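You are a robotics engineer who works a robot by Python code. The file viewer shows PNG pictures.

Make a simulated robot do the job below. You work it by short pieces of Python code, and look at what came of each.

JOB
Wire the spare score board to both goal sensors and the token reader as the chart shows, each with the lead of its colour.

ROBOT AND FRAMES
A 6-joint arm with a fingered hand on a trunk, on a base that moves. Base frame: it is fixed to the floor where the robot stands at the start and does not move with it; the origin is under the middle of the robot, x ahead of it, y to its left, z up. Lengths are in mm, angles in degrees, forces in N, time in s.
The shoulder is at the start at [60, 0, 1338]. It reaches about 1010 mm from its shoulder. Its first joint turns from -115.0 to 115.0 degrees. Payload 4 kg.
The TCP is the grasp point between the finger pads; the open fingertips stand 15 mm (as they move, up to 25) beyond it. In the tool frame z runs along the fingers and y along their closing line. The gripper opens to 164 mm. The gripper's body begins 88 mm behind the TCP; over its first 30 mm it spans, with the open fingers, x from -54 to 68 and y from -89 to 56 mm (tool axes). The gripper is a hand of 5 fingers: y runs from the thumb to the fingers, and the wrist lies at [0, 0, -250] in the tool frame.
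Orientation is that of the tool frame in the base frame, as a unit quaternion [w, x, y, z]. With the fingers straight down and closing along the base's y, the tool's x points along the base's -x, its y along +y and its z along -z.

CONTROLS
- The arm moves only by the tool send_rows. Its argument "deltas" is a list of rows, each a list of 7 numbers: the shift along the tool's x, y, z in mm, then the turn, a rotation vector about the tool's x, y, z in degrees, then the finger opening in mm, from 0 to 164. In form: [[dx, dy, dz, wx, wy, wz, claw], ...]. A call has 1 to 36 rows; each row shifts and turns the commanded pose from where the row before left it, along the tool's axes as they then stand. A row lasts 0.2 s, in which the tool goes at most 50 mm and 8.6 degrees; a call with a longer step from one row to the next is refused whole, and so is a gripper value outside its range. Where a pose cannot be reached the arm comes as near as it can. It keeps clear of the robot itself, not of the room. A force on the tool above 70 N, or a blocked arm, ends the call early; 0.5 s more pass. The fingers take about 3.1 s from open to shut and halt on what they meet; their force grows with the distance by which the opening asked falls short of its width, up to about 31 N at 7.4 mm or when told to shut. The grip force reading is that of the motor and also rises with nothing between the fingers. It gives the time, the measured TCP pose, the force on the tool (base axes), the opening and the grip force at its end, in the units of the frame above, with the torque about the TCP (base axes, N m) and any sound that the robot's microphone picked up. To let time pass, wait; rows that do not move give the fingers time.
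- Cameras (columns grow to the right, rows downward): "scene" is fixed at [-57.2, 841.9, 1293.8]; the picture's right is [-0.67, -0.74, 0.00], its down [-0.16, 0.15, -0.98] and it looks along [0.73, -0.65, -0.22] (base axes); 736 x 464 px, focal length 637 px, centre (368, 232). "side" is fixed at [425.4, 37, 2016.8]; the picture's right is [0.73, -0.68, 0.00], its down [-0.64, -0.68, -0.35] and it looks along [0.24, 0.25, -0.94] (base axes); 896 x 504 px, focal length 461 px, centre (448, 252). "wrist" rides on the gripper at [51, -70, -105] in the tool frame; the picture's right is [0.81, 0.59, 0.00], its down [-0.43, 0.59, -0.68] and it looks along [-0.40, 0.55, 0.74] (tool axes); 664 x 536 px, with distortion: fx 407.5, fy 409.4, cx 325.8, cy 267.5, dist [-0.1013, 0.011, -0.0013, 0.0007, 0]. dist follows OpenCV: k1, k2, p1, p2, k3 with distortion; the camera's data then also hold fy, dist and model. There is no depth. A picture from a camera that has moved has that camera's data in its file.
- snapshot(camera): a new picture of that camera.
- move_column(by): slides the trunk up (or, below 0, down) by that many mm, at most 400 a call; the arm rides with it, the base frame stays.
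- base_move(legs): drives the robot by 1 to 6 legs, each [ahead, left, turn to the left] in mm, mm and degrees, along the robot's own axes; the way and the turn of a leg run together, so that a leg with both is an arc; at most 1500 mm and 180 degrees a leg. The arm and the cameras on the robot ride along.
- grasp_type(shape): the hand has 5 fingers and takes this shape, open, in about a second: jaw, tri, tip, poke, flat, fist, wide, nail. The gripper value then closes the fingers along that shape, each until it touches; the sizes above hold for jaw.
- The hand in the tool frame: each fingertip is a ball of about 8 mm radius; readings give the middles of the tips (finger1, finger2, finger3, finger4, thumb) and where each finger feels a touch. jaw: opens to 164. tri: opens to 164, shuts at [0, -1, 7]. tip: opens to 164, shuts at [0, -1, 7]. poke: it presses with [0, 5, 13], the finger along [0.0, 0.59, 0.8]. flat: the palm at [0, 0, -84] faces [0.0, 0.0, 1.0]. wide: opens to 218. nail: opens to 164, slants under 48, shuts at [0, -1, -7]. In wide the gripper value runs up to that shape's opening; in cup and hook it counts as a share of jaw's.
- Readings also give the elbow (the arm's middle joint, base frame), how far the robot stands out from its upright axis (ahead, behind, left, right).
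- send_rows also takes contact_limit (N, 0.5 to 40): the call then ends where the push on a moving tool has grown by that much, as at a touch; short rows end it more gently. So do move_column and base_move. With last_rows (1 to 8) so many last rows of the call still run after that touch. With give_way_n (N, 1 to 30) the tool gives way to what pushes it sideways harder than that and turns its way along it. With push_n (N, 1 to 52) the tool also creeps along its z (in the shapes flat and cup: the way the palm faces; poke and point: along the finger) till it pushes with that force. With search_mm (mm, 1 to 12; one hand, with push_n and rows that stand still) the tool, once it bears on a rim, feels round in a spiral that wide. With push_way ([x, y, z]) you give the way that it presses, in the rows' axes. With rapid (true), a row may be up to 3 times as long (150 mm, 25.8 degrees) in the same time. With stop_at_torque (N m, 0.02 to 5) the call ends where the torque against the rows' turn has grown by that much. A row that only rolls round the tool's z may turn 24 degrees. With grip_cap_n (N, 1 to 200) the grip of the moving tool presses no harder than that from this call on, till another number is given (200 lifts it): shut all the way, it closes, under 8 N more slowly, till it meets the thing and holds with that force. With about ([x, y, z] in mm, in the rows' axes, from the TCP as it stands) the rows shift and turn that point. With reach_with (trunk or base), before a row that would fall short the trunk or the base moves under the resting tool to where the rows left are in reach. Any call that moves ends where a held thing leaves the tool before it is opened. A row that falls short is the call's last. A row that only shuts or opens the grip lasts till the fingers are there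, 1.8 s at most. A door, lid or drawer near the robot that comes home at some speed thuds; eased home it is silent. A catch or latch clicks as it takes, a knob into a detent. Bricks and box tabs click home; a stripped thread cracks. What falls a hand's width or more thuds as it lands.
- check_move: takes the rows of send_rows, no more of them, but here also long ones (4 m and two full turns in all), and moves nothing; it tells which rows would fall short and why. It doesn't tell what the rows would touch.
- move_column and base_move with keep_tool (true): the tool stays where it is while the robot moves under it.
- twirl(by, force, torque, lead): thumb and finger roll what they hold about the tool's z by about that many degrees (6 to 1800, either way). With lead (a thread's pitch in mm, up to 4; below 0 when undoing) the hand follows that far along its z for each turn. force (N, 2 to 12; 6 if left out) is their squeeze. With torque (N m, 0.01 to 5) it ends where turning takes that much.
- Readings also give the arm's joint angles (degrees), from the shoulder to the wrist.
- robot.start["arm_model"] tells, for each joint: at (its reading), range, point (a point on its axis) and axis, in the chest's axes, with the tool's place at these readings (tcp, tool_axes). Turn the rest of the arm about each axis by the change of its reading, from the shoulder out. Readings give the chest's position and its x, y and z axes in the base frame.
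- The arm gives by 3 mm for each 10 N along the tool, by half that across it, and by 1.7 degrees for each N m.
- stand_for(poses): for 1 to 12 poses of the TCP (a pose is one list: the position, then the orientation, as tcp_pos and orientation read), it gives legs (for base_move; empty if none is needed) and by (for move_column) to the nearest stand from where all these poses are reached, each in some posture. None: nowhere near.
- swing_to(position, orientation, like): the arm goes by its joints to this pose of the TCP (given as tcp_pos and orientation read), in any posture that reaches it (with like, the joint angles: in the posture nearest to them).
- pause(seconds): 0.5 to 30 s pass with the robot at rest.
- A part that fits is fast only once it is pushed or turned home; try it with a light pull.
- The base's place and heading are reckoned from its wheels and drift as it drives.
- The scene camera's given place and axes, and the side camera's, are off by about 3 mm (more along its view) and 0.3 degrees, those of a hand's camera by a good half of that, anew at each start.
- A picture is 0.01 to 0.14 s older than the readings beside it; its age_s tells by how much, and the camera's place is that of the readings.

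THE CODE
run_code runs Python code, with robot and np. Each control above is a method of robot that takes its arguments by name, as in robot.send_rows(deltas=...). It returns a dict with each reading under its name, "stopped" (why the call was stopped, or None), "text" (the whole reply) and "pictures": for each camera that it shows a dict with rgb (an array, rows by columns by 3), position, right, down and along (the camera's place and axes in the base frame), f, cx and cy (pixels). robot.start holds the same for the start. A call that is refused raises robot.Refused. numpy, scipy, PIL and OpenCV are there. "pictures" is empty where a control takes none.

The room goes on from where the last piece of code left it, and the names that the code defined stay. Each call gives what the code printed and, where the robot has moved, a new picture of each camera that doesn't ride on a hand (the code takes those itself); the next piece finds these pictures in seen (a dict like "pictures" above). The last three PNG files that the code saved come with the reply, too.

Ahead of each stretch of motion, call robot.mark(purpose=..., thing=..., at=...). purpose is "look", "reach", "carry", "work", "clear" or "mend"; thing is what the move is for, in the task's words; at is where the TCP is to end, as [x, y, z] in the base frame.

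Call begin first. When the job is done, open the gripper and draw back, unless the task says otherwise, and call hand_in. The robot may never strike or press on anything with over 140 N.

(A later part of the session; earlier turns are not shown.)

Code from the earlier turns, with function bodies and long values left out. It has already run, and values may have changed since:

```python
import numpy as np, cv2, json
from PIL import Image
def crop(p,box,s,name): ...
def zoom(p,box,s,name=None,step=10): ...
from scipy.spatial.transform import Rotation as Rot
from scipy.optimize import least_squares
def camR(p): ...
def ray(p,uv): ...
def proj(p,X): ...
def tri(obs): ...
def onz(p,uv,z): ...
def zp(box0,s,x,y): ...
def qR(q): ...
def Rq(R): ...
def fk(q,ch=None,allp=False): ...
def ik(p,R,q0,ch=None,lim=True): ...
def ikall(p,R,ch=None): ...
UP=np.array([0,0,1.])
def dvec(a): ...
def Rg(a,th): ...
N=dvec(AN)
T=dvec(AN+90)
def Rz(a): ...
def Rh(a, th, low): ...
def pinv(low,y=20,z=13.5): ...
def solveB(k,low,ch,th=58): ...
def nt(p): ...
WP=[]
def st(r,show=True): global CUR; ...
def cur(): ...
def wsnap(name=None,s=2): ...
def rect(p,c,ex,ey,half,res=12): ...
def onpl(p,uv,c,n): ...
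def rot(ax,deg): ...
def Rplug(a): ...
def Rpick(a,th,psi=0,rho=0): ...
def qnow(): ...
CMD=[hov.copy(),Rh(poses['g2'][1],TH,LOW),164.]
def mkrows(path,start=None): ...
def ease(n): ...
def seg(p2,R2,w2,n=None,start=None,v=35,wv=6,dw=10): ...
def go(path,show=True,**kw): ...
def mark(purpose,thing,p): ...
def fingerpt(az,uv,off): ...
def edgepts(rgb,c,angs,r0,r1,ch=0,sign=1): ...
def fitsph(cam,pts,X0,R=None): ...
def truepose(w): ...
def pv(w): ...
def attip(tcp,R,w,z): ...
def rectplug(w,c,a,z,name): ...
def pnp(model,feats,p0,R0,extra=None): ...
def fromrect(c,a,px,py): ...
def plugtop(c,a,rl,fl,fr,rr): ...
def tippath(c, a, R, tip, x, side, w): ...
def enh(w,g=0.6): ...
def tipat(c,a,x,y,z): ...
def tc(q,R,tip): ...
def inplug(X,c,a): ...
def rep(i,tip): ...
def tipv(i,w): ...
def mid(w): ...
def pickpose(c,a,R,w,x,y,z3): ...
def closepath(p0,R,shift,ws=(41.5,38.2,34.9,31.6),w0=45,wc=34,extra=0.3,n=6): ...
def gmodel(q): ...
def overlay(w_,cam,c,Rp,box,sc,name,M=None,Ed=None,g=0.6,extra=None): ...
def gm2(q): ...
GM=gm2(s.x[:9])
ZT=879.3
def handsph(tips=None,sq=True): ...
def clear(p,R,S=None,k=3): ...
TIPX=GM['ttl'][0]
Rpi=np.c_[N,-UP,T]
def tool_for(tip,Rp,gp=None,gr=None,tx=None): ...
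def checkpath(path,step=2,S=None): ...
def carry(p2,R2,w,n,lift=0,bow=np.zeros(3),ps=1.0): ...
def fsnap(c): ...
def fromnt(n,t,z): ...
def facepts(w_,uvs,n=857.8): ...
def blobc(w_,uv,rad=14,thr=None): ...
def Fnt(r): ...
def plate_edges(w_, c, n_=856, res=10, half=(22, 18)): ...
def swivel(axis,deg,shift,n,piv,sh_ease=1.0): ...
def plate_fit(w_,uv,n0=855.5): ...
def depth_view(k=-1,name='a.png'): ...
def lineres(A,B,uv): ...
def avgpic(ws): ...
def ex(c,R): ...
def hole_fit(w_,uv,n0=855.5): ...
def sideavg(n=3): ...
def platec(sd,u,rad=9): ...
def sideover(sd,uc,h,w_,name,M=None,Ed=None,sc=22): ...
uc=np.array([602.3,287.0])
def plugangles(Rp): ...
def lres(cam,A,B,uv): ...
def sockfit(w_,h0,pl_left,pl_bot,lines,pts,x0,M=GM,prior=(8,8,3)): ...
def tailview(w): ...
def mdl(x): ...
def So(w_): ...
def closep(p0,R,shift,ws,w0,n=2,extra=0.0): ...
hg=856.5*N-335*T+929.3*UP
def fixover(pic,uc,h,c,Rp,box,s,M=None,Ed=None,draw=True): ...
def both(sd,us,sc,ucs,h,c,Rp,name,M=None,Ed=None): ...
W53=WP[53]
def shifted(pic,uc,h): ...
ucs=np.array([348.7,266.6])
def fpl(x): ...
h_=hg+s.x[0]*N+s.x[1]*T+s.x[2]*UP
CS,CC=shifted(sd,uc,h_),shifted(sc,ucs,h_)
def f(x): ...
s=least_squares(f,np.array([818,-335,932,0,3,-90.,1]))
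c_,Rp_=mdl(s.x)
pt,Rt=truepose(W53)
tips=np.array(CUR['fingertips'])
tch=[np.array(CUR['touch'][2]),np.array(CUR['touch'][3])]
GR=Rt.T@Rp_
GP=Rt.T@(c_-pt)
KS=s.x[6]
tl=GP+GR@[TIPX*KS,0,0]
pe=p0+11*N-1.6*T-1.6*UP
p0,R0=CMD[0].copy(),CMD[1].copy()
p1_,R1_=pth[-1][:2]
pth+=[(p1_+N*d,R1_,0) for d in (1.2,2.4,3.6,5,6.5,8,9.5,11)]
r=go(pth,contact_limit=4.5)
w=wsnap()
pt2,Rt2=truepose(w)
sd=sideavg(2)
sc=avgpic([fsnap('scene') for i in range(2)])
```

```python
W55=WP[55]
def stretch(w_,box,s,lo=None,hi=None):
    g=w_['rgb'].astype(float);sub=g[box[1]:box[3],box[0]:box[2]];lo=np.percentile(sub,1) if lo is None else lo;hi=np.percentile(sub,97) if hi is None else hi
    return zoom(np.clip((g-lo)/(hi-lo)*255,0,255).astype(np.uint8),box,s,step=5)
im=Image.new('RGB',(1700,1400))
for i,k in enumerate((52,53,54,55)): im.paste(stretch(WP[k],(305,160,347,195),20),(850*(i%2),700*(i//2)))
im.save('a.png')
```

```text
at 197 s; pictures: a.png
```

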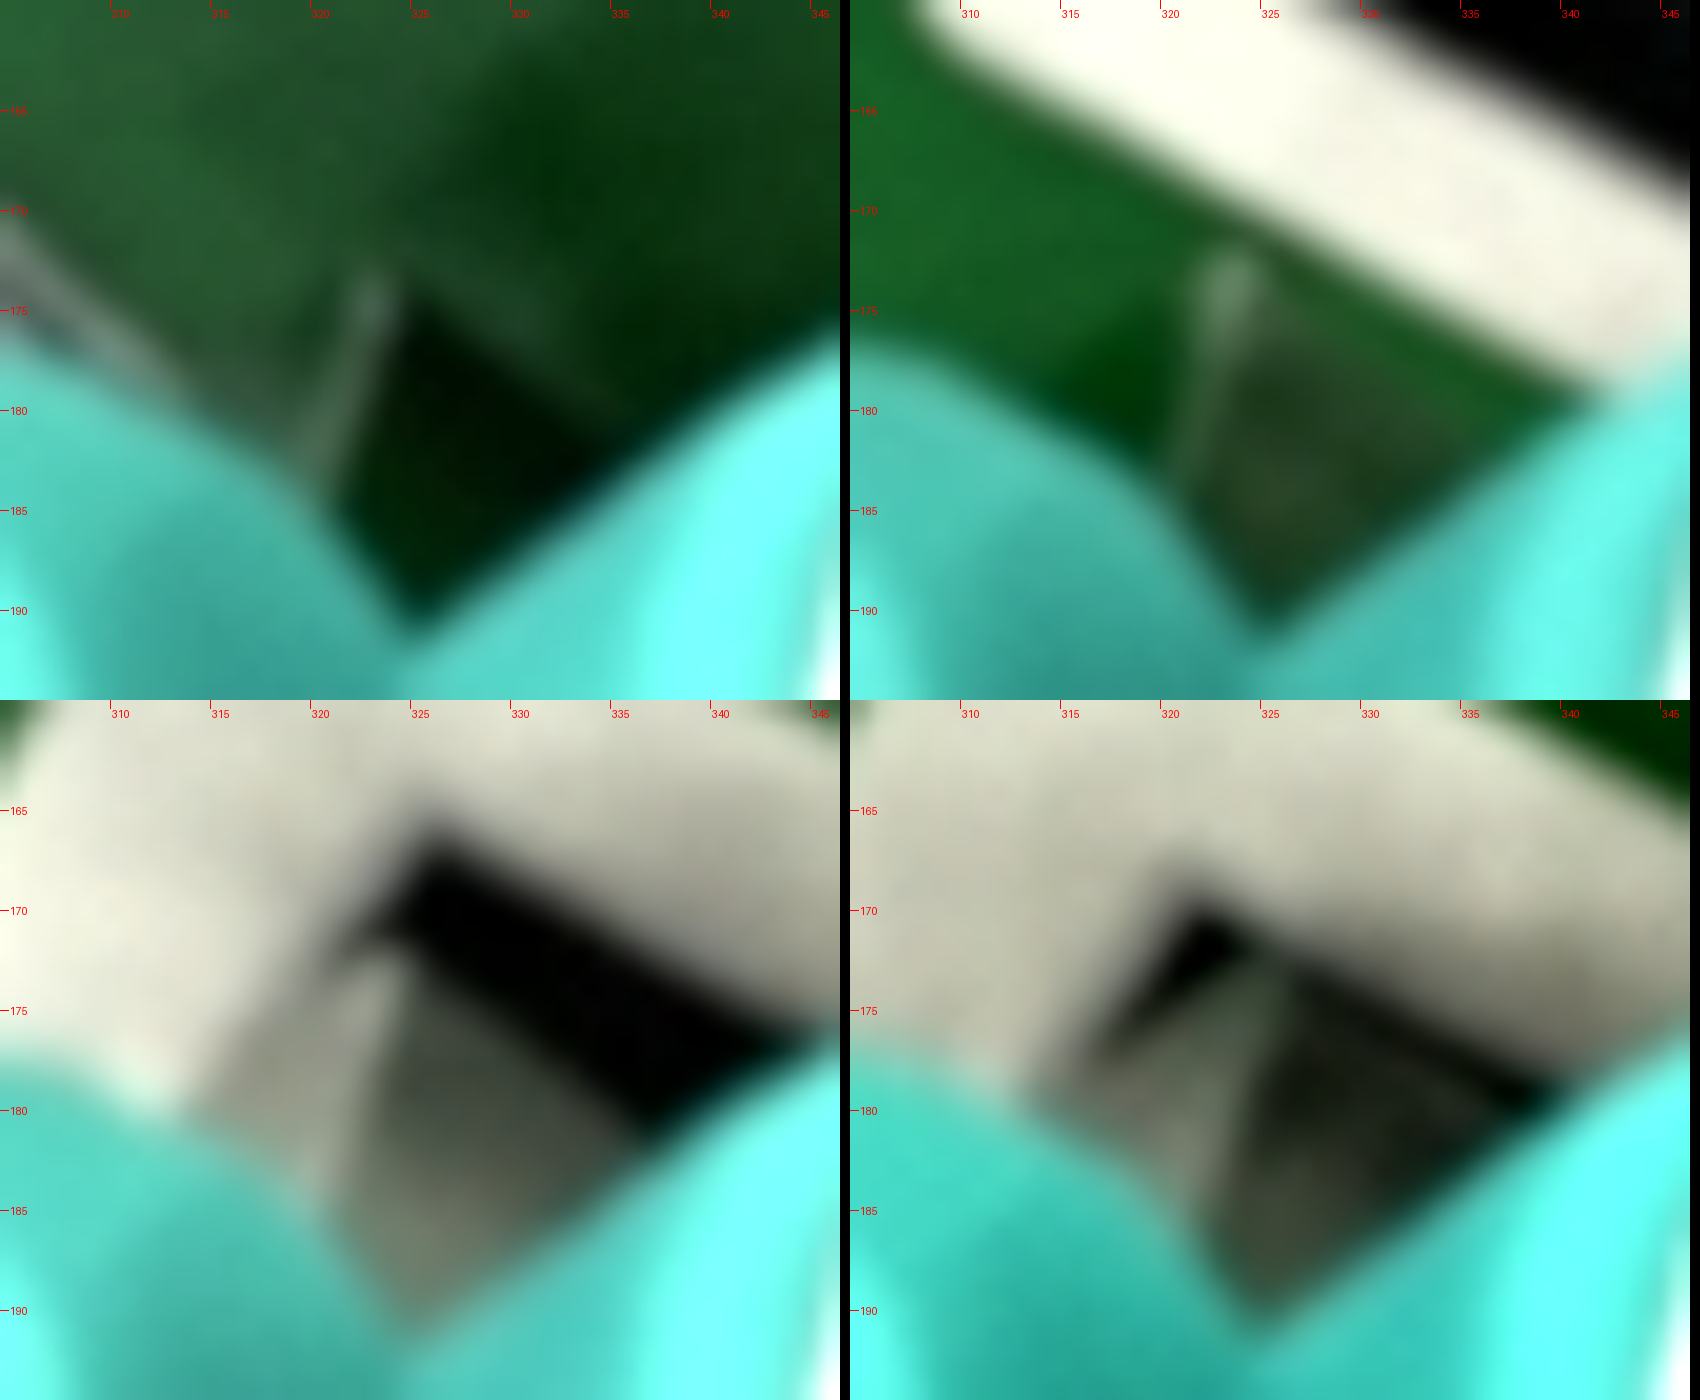

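```python
def platefit(w_,h0,left=(),top=(),bot=(),right=(),centre=None,pri=0.4):
    def fpl(x):
        h=h0+x[0]*N+x[1]*T+x[2]*UP;r_=[]
        for uv in left: r_.append(lres(w_,h+14.2*T,h+14.2*T+10*UP,uv))
        for uv in right: r_.append(lres(w_,h-14.2*T,h-14.2*T+10*UP,uv))
        for uv in top: r_.append(lres(w_,h+12.2*UP,h+12.2*UP+10*T,uv))
        for uv in bot: r_.append(lres(w_,h-12.2*UP,h-12.2*UP+10*T,uv))
        if centre is not None: r_+=list(proj(w_,h)-centre)
        return np.r_[r_,pri*x]
    s=least_squares(fpl,np.zeros(3));h=h0+s.x[0]*N+s.x[1]*T+s.x[2]*UP;print('hole',nt(h),s.fun.round(1));return h
h_=platefit(W55,855.3*N-334.3*T+928*UP,left=[(297,171.5),(308,152)],top=[(320,149.5),(354,168.7)])
print('hole corner',nt(onpl(W55,(321.5,168.5),h_,N)-h_))
CS,CC=shifted(sd,uc,h_),shifted(sc,ucs,h_)
def f(x):
    c,Rp=mdl(x);k_=x[6];X=lambda k:c+k_*Rp@GM[k];r_=[]
    for k,uv in {'ntr':(326.3,172.5),'rel':(295,291.7),'ntl':(314.5,179.5)}.items(): r_+=list(proj(W55,X(k))-uv)
    r_+=list(0.5*(proj(W55,X('rc'))-(301.3,267)))
    r_+=[lres(W55,X('ntr'),X('nbr'),(336,180.5)),lres(W55,X('ntr'),X('0tr'),(322.3,185)),
         0.8*lres(W55,X('rtl'),X('rbl'),(288,264.7)),0.8*lres(W55,X('rtl'),X('rbl'),(312.5,276.7))]
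    r_+=[2*lres(CC,X('ftr'),X('rtr'),(354,265.3)),2*lres(CC,X('ftl'),X('rtl'),(354,271.7)),2*lres(CC,X('ftl'),X('ftr'),(352.3,268))]
    r_+=[2*lres(CS,X('nbr'),X('0br'),(604.3,289.5))]
    tp=nt(X('ntr')-h_)
    r_+=[0.7*(k_-1)/0.015]
    return np.array(r_)
s=least_squares(f,np.array([829,-334,928,0,0,-80.,1]));print(s.x.round(2),s.fun.round(1),(0.7*np.sqrt(np.diag(np.linalg.inv(s.jac.T@s.jac)))).round(1))
c_,Rp_=mdl(s.x);pt,Rt=truepose(W55);KS=s.x[6]
tips=np.array(CUR['fingertips']);tch=[np.array(CUR['touch'][2]),np.array(CUR['touch'][3])]
for nm,x in [('t3',tips[2]),('t4',tips[3]),('c3',tch[0]),('c4',tch[1])]: print(nm,Rp_.T@(pt+Rt@x-c_))
print('tip-hole',nt(c_+Rp_@[TIPX*KS,0,0]-h_),[nt(c_+KS*Rp_@GM[k]-h_).round(1).tolist() for k in('ntr','nbr','ntl','nbl')])
both(sd,uc,sc,ucs,h_,c_,Rp_,'a.png')
overlay(W55,W55,c_,Rp_,(270,140,385,310),5,'b.png')
```

```text
hole [ 855.86 -335.14  928.69] [ 0.2 -0.1  0.4 -0.3  0.2 -0.3  0.3]
hole corner [-0.    6.51  4.04]
[ 831.66 -336.22  923.83    3.12  -11.69  -74.47    0.97] [-0.3  0.3  0.4 -0.9  0.7 -0.9  0.9  0.1  0.6 -0.4 -1.  -1.6 -0.3 -0.5 -0.6  0.1 -1.5] [0.4 0.2 0.7 0.6 1.8 2.3 0. ]
t3 [-13.41 -10.42 -11.15]
t4 [-11.73  -9.01  15.66]
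c3 [-10.78 -11.82  -6.43]
c4 [-10.62  -9.78  11.07]
tip-hole [0.97 0.29 0.36] [[-1.9, 4.4, 5.0], [-0.7, -6.1, 2.1], [-0.5, 6.5, -2.1], [0.6, -4.0, -4.9]]
at 197 s; pictures: a.png, b.png
```

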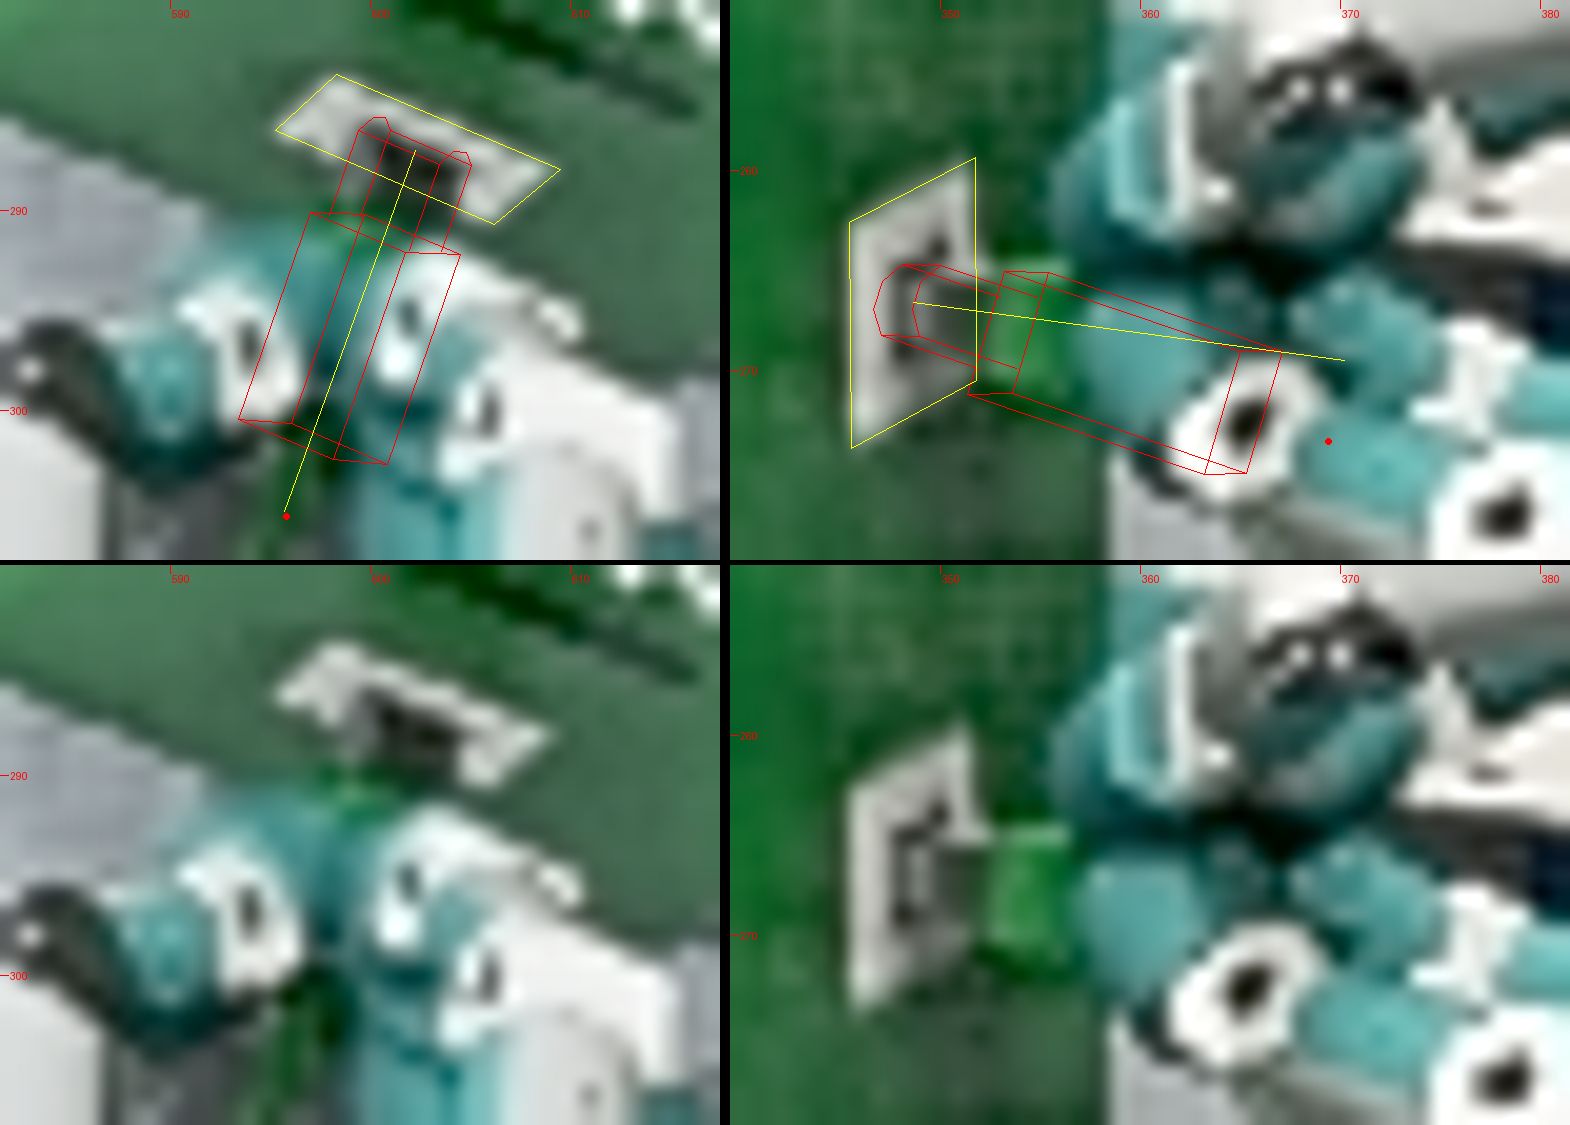

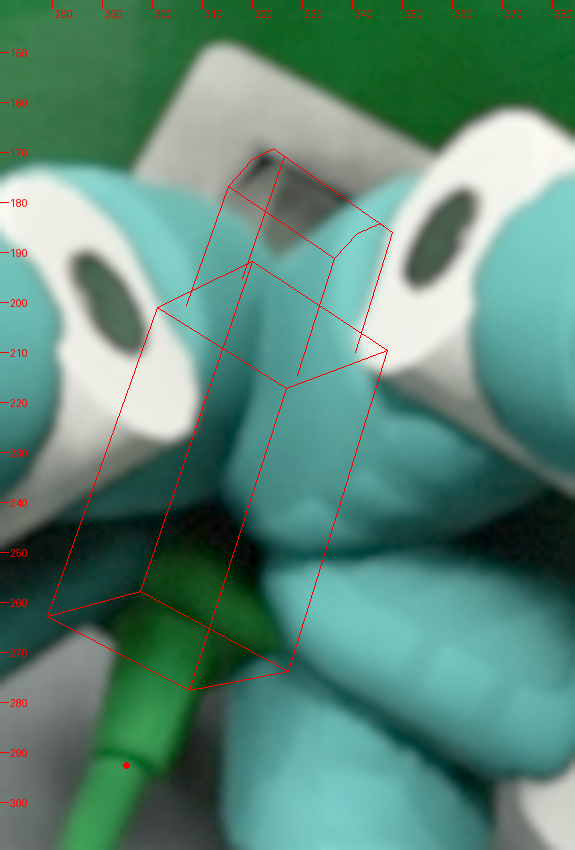

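```python
f0=f
s=least_squares(lambda x:np.r_[f0(x)[:-1],0.7*(x[6]-0.98)/0.03,0.7*x[4]/1.0],s.x);print(s.x.round(2),s.fun.round(1))
c_,Rp_=mdl(s.x);KS=s.x[6];GR=Rt.T@Rp_;GP=Rt.T@(c_-pt);tl=GP+GR@[TIPX*KS,0,0];print('tip-hole',nt(pt+Rt@tl-h_),tl)
rv=Rot.from_matrix(Rpi@Rp_.T).as_rotvec();print(nt(np.degrees(rv)))
```

```text
[ 830.83 -335.94  925.91    1.18   -3.36  -75.66    1.01] [-0.2 -0.3  1.1 -2.3  0.1  0.9  1.4 -0.7  0.6 -0.7 -1.3 -3.1  0.2 -0.1 -0.1  0.5  0.6 -2.4]
tip-hole [ 1.68 -0.25 -1.21] [ 2.51  0.91 39.78]
[-14.37   3.19  -1.59]
at 197 s; pictures: none, as the robot has not moved
```

```python
p0,R0=CMD[0].copy(),CMD[1].copy()
rv=-13.5*N+1.0*T-1.0*UP;tl=tl+R0.T@(0.6*UP)
pth=swivel(rv/np.linalg.norm(rv),np.linalg.norm(rv),lambda s:0.5*N*s,4,tl)
p1_,R1_=pth[-1][:2]
pth+=[(p1_+N*d,R1_,0) for d in (1.2,2.4,3.6,5,6.5,8,9.5)]
mark('work','green lead plug into the token reader socket',pth[-1][0])
r=go(pth,contact_limit=4.5);Fnt(r)
w=wsnap();pt2,Rt2=truepose(w);print('tip-hole',nt(pt2+Rt2@tl-h_))
zoom(enh(w,0.6),(275,140,375,310),6,'b.png')
sd=sideavg(2);sc=avgpic([fsnap('scene') for i in range(2)])
both(sd,uc,sc,ucs,h_,pt2+Rt2@GP,Rt2@GR,'a.png')
```

```text
t 199.1 tcp [888.7, -2.5, 940.3] nt [ 824.22 -332.36  940.3 ] F [-0.9, -1.6, 0.8] M [-0.04, -0.04, -0.05] w 30.9 gf 20.0 stop stopped in row 9: the force on the tool changed by as much as was asked; the commanded pose now lies on the row's line, as far along as the tool got
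  q [10.5, 74.3, 0.0, 84.7, -40.6, -52.2, 119.1] chest [93.6, 0.4, 1338.5]
  err [-6.41 -0.27  0.47] [ 0.23  0.06 -0.1 ] tips [[6.6, -3.9, -2.0], [4.4, 5.5, -2.7], [-4.0, 16.0, 0.6], [-10.9, -10.0, 0.8], [-0.3, -13.0, 0.8]]
  >> touch: [-, -, [-2.2, 11.6, 2.2], [-9.7, -5.7, 2.3], -]
  >> joints allow a turn about the tool's z of: [50.0, -290.0]
  >> stopped in row 9: the force on the tool changed by as much as was asked; the commanded pose now lies on the row's line, as far along as the tool got
F nt [-1.43 -1.15  0.8 ] M nt [-0.05 -0.02 -0.05]
wrist pic 56
tip-hole [ 6.18  1.46 -0.27]
at 200 s; pictures: scene, side, b.png, a.png
```

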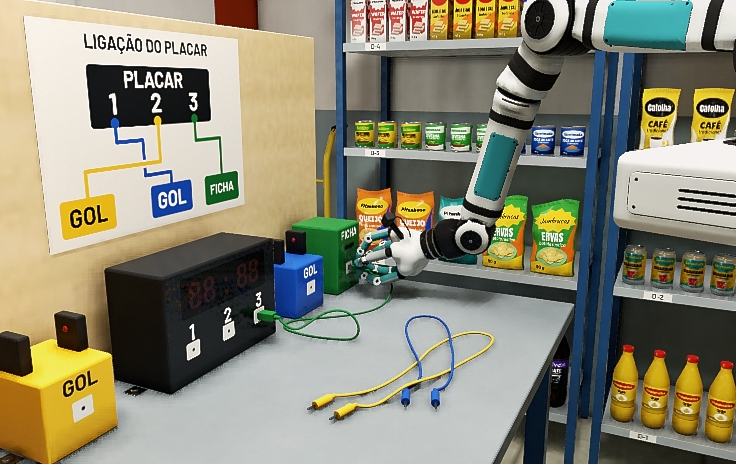

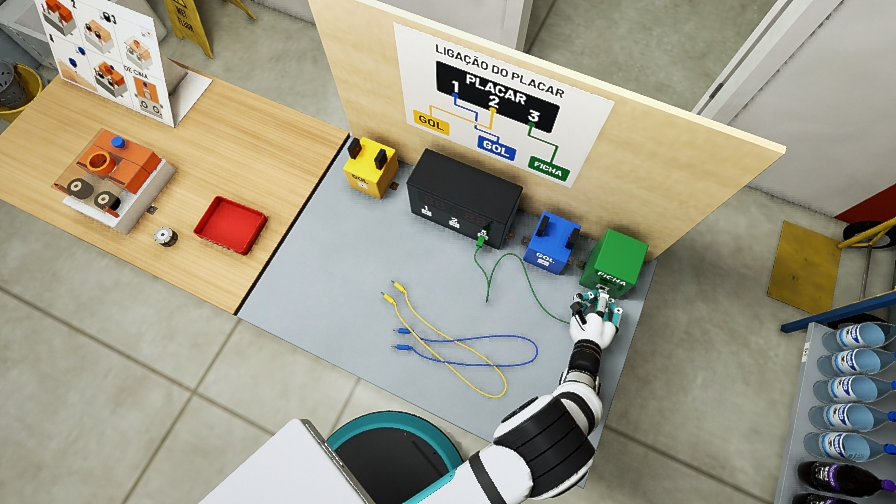

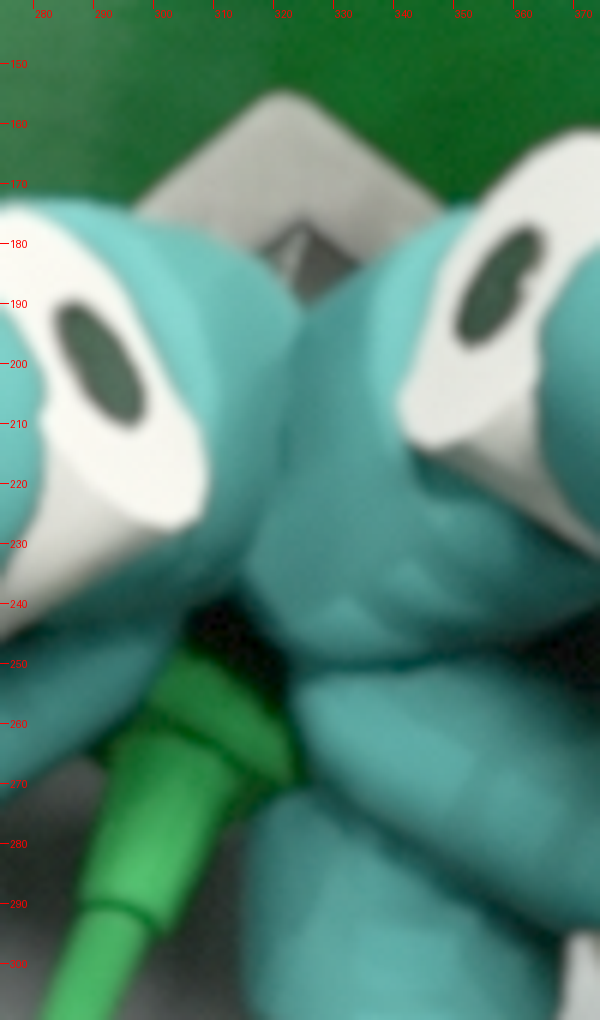

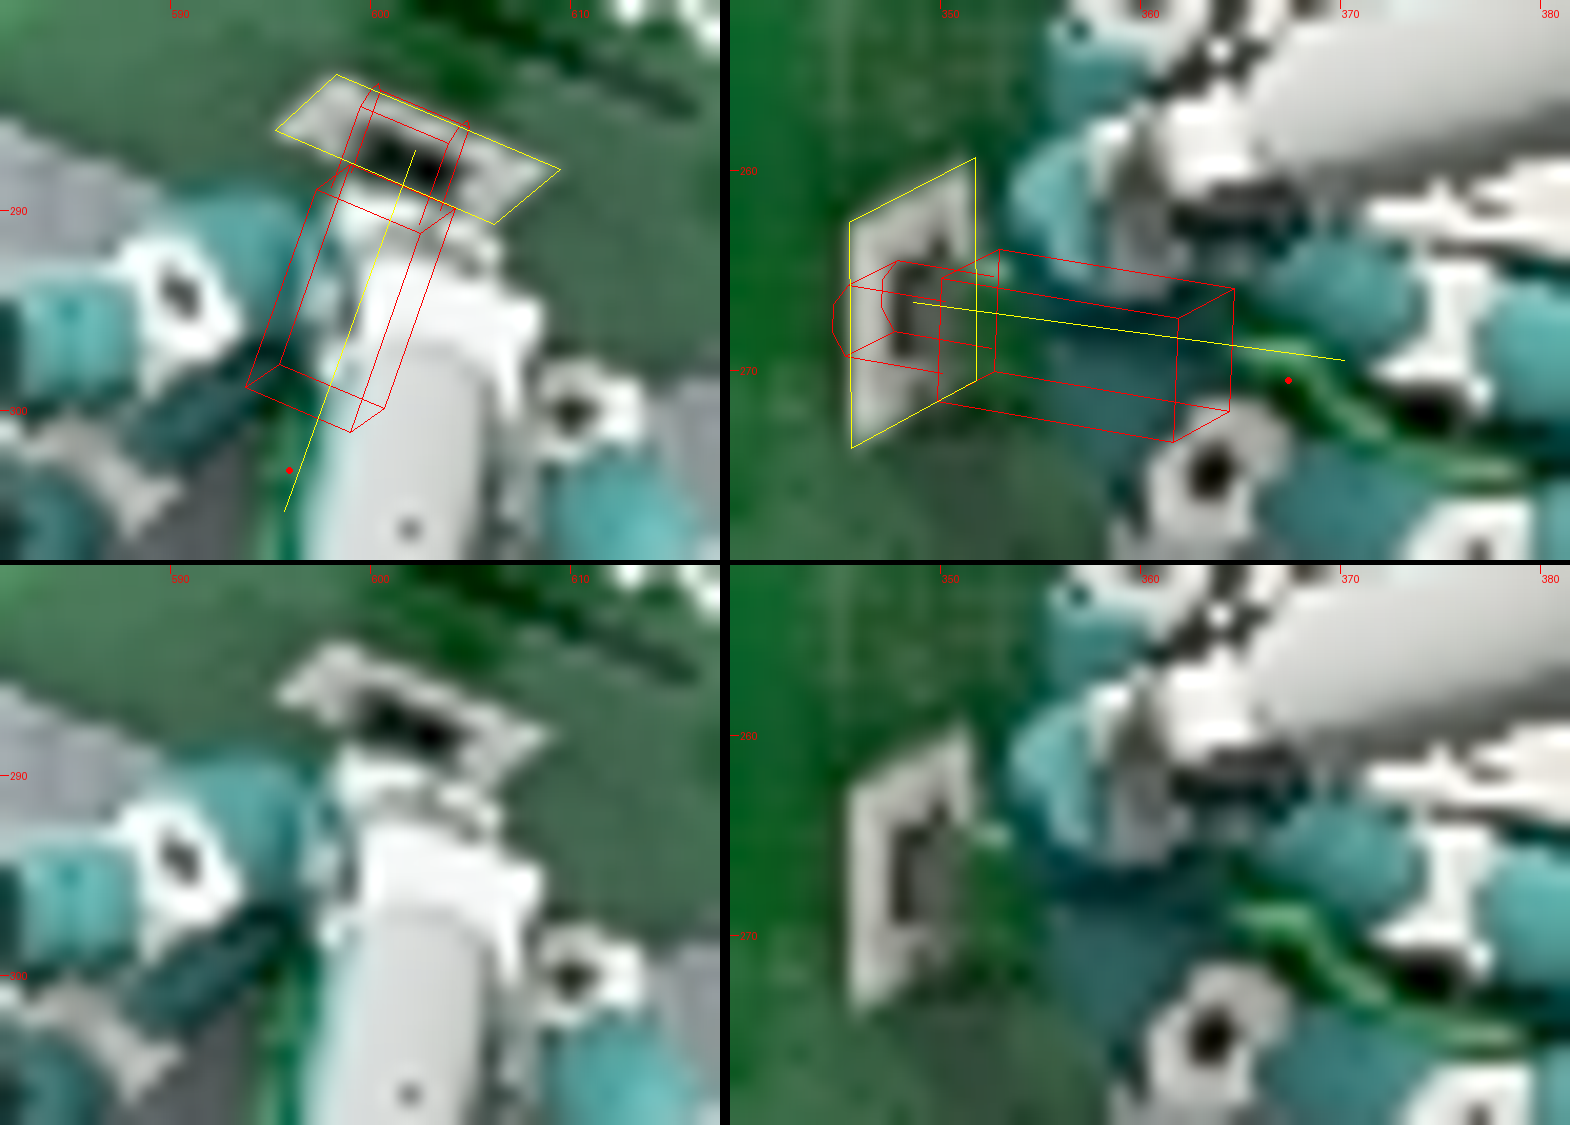

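```python
p0,R0=CMD[0].copy(),CMD[1].copy()
pth=[(p0+N*d-0.4*T*min(1,d/4),R0,0) for d in (2,4,6,8,10,12,14,16,17.5,17.5)]
mark('work','green lead plug into the token reader socket',p0+8*N)
r=go(pth,contact_limit=21,grip_cap_n=26);Fnt(r)
w=wsnap();pt2,Rt2=truepose(w);print('tip-hole',nt(pt2+Rt2@tl-h_))
zoom(enh(w,0.6),(275,140,375,320),5.5,'b.png')
sd=sideavg(2);sc=avgpic([fsnap('scene') for i in range(2)])
both(sd,uc,sc,ucs,h_,h_-13.6*N,Rpi,'a.png')
```

```text
t 202.6 tcp [898.7, -0.6, 942.5] nt [ 834.21 -334.31  942.5 ] F [-14.3, -5.8, 6.0] M [-0.05, 0.07, -0.03] w 31.2 gf 25.8 stop None
  q [9.9, 75.2, 0.0, 82.2, -41.1, -50.4, 120.6] chest [90.2, 0.3, 1337.8]
  err [-6.4  -4.23  2.2 ] [0.04 0.32 0.09] tips [[6.1, -4.2, -2.1], [3.2, 5.4, -3.0], [-3.0, 16.6, 1.0], [-10.9, -10.0, 0.8], [0.3, -12.0, 0.1]]
  >> touch: [-, -, [-3.6, 10.8, 2.2], [-8.7, -6.5, 2.7], -]
  >> joints allow a turn about the tool's z of: [50.0, -290.0]
  >> heard: snap
F nt [-15.43  -0.07   6.  ] M nt [-0.02  0.08 -0.03]
wrist pic 57
tip-hole [15.61 -0.02 -0.93]
at 204 s; pictures: scene, side, b.png, a.png
```

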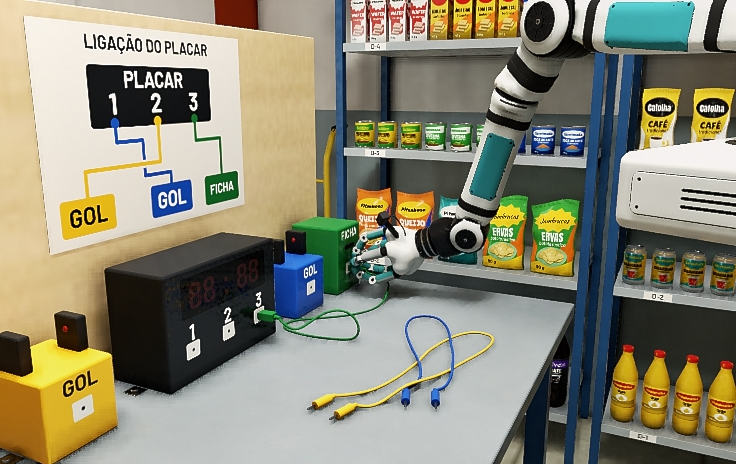

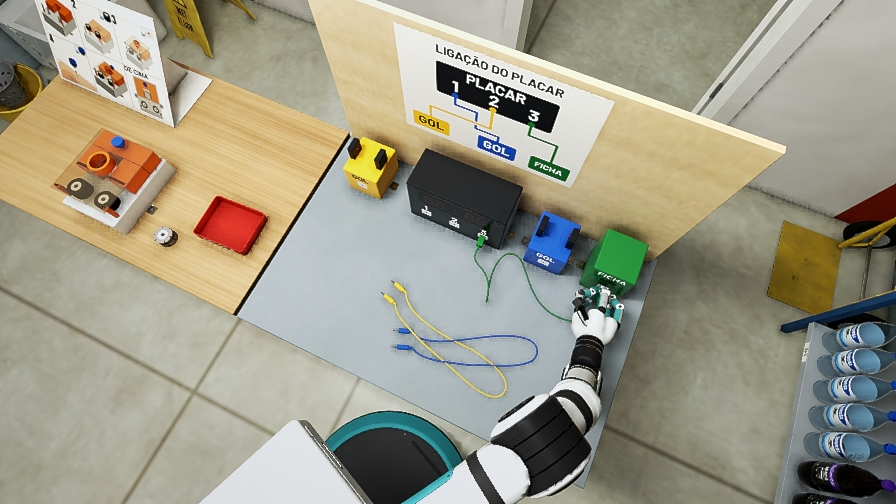

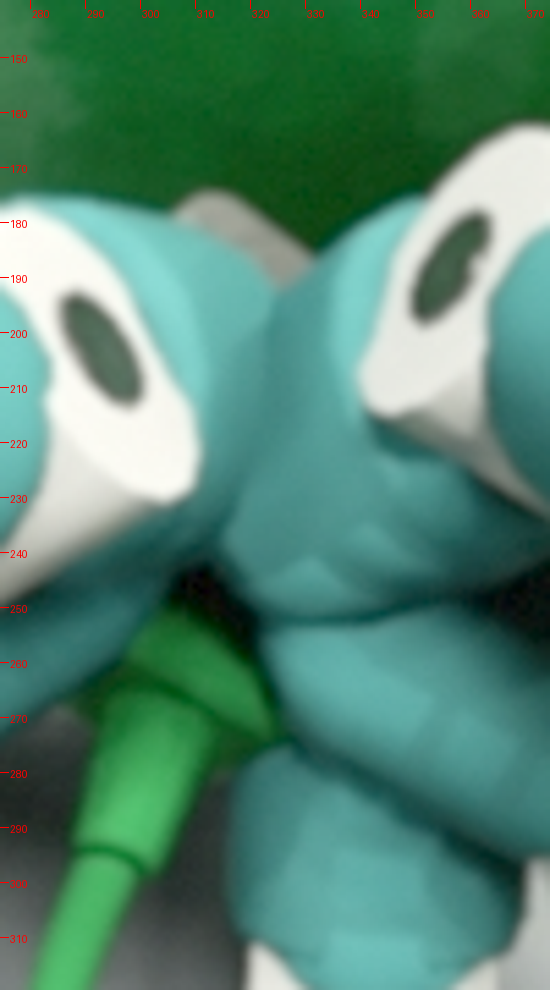

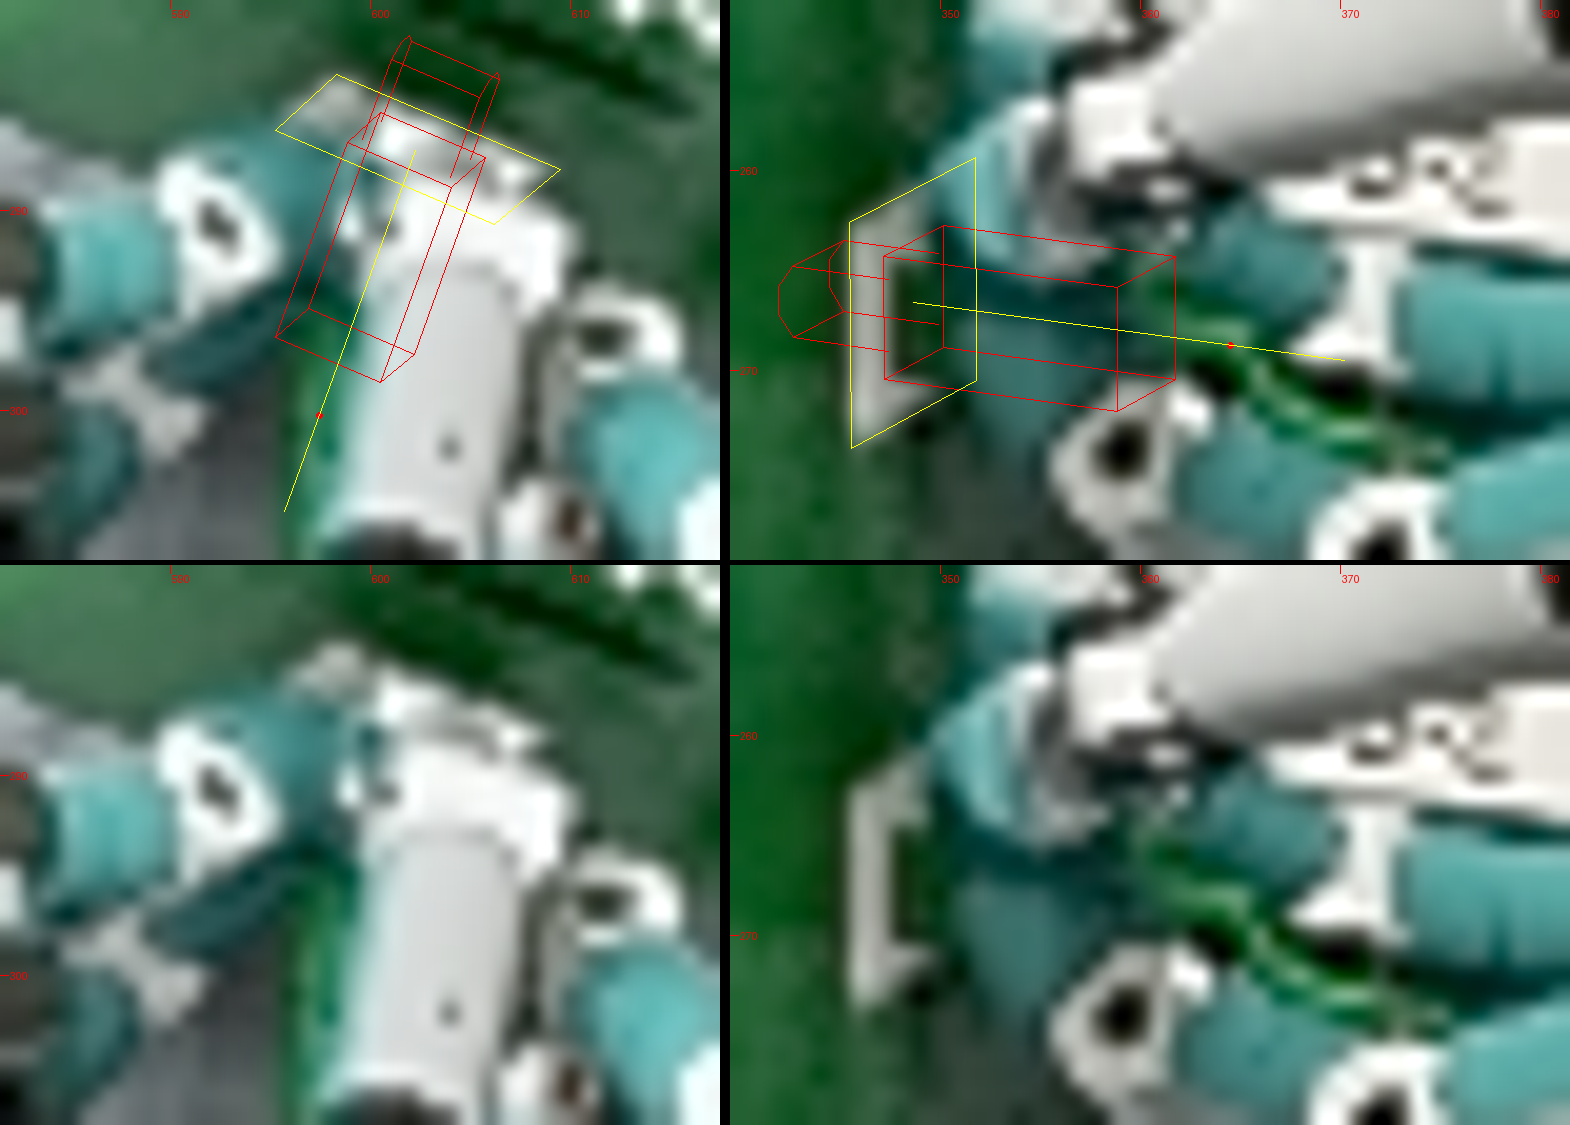

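```python
p0,R0=CMD[0].copy(),CMD[1].copy()
mark('work','light pull on green plug in the token reader',p0-10.5*N)
r=go([(p0-N*d,R0,0) for d in (4,8,10.5,10.5,10.5)]);Fnt(r)
w=wsnap();pt2,Rt2=truepose(w);print('tip-hole',nt(pt2+Rt2@tl-h_))
im=Image.new('RGB',(1100,990));im.paste(zoom(enh(WP[-2],0.6),(275,140,375,320),5.5),(0,0));im.paste(zoom(enh(w,0.6),(275,140,375,320),5.5),(550,0));im.save('b.png')
sd=sideavg(2);sc=avgpic([fsnap('scene') for i in range(2)])
zoom(sd,(370,270,550,410),6,'a.png');zoom(sc,(295,305,505,430),6,'c.png')
```

```text
t 204.8 tcp [898.8, 0.6, 940.8] nt [ 834.75 -333.23  940.8 ] F [0.8, 1.2, 2.4] M [0.0, -0.01, -0.02] w 31.0 gf 26.1 stop None
  q [10.1, 75.0, 0.0, 82.9, -40.8, -51.3, 119.9] chest [93.3, 0.1, 1336.9]
  err [3.45 0.87 0.5 ] [-0.05 -0.12  0.07] tips [[6.1, -4.2, -2.1], [4.1, 6.3, -3.4], [-3.0, 16.6, 1.0], [-10.9, -10.0, 0.8], [0.3, -12.0, 0.1]]
  >> mean force: [0.2, 0.55, 2.67]
  >> touch: [-, -, [-2.1, 10.9, 2.0], [-7.0, -6.4, 1.3], -]
  >> joints allow a turn about the tool's z of: [50.0, -290.0]
F nt [0.39 0.44 2.67] M nt [-0.   -0.01 -0.02]
wrist pic 58
tip-hole [15.93  2.26 -1.59]
at 206 s; pictures: scene, side, b.png, a.png, c.png
```

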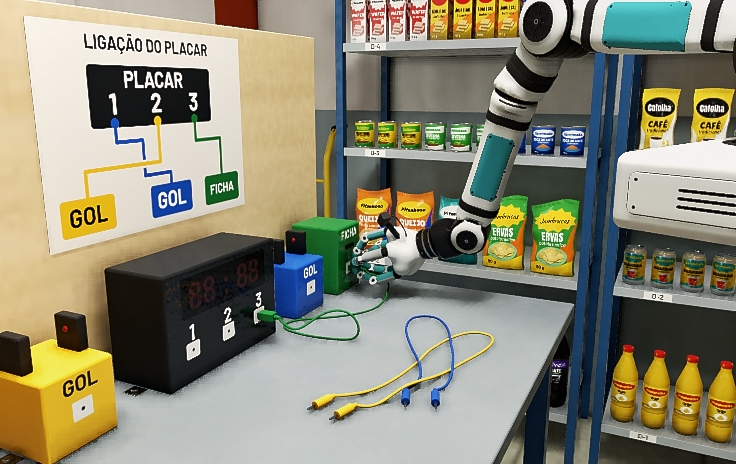

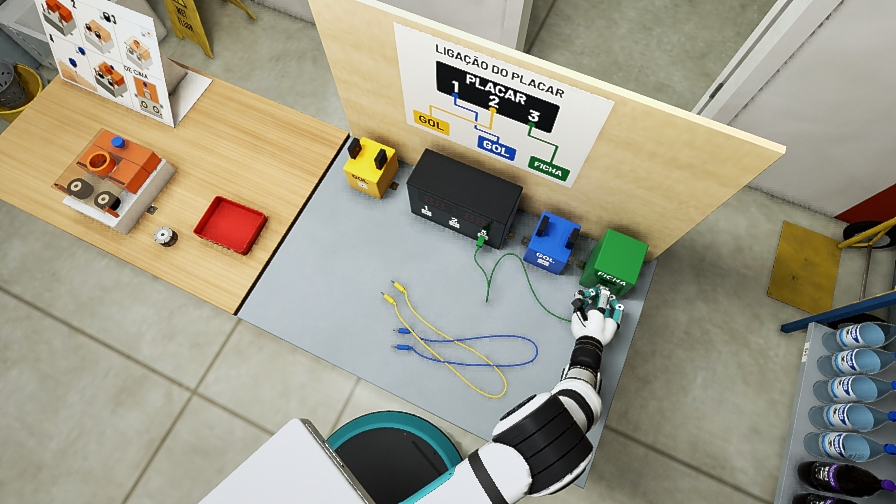

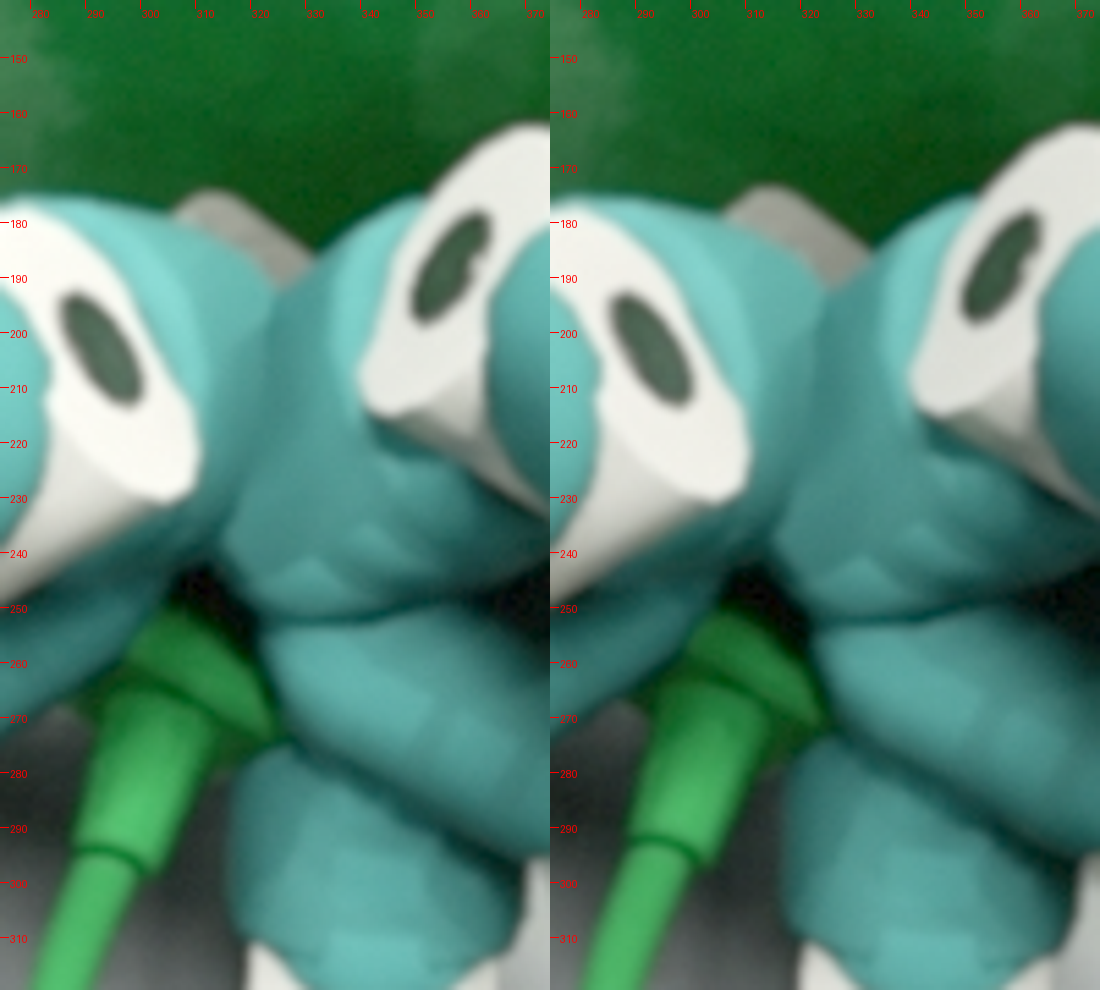

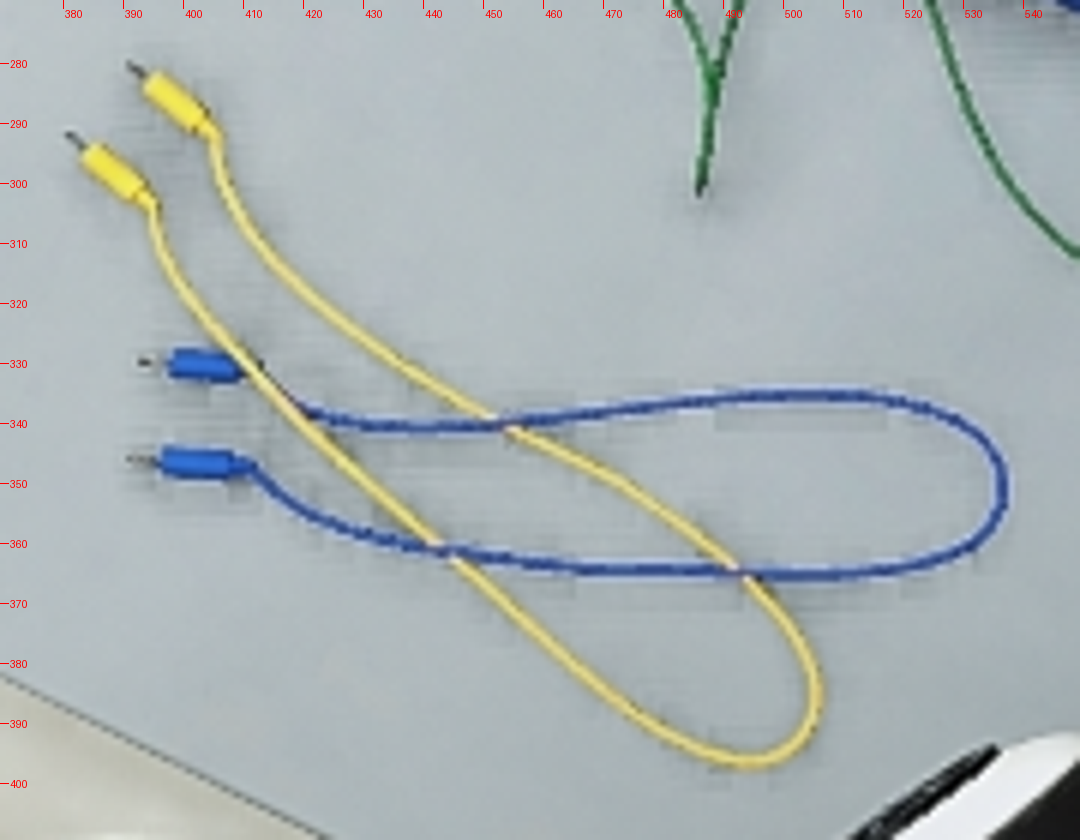

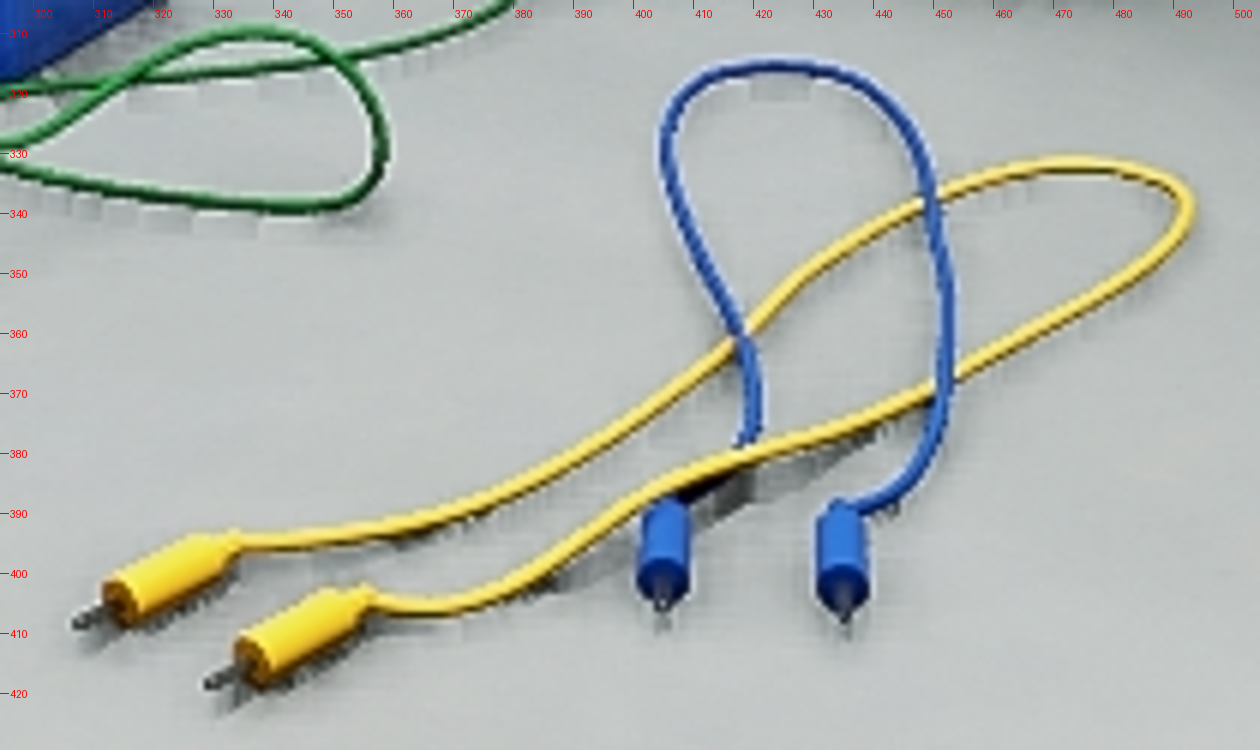

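```python
p0,R0=CMD[0].copy(),CMD[1].copy()
mark('work','light pull on green plug in the token reader',p0-3*N)
r=go([(p0-N*d,R0,0) for d in (1.6,3.2,3.2,3.2)]);Fnt(r)
w=wsnap()
im=Image.new('RGB',(1100,990));im.paste(zoom(enh(WP[-2],0.6),(275,140,375,320),5.5),(0,0));im.paste(zoom(enh(w,0.6),(275,140,375,320),5.5),(550,0));im.save('b.png')
def plugends(utip,utail,z=ZT+6.2):
    A,B=onz(sd,utip,z),onz(sd,utail,z);d=A-B;return A,B,np.degrees(np.arctan2(d[1],d[0])),np.linalg.norm(d)
for nm,a_,b_ in [('y1',(390.8,280),(405.3,291.3)),('y2',(380.6,291.5),(395,303.6))]: print(nm,plugends(a_,b_))
```

```text
t 207.2 tcp [896.1, -1.0, 940.6] nt [ 831.64 -333.71  940.6 ] F [6.8, 3.2, 1.0] M [0.02, -0.05, -0.04] w 30.9 gf 26.1 stop None
  q [10.2, 74.8, 0.0, 83.4, -40.7, -51.8, 119.6] chest [93.9, 1.6, 1337.8]
  err [3.72 0.46 0.3 ] [ 0.07 -0.26  0.12] tips [[6.1, -4.2, -2.1], [4.1, 6.3, -3.4], [-3.0, 16.6, 1.0], [-11.6, -8.6, 0.7], [0.3, -12.0, 0.1]]
  >> mean force: [6.71, 2.18, 1.22]
  >> touch: [-, -, [-2.2, 11.4, 1.5], [-8.1, -7.4, 1.8], -]
  >> joints allow a turn about the tool's z of: [50.0, -290.0]
F nt [ 7.04 -0.47  1.22] M nt [ 0.   -0.05 -0.04]
wrist pic 59
y1 (array([553.3 , 385.53, 885.5 ]), array([560.63, 337.74, 885.5 ]), np.float64(98.71928411216619), np.float64(48.34244227957662))
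y2 (array([514.62, 380.14, 885.5 ]), array([520.69, 331.44, 885.5 ]), np.float64(97.10574623752368), np.float64(49.07430749128268))
at 207 s; pictures: scene, side, b.png
```

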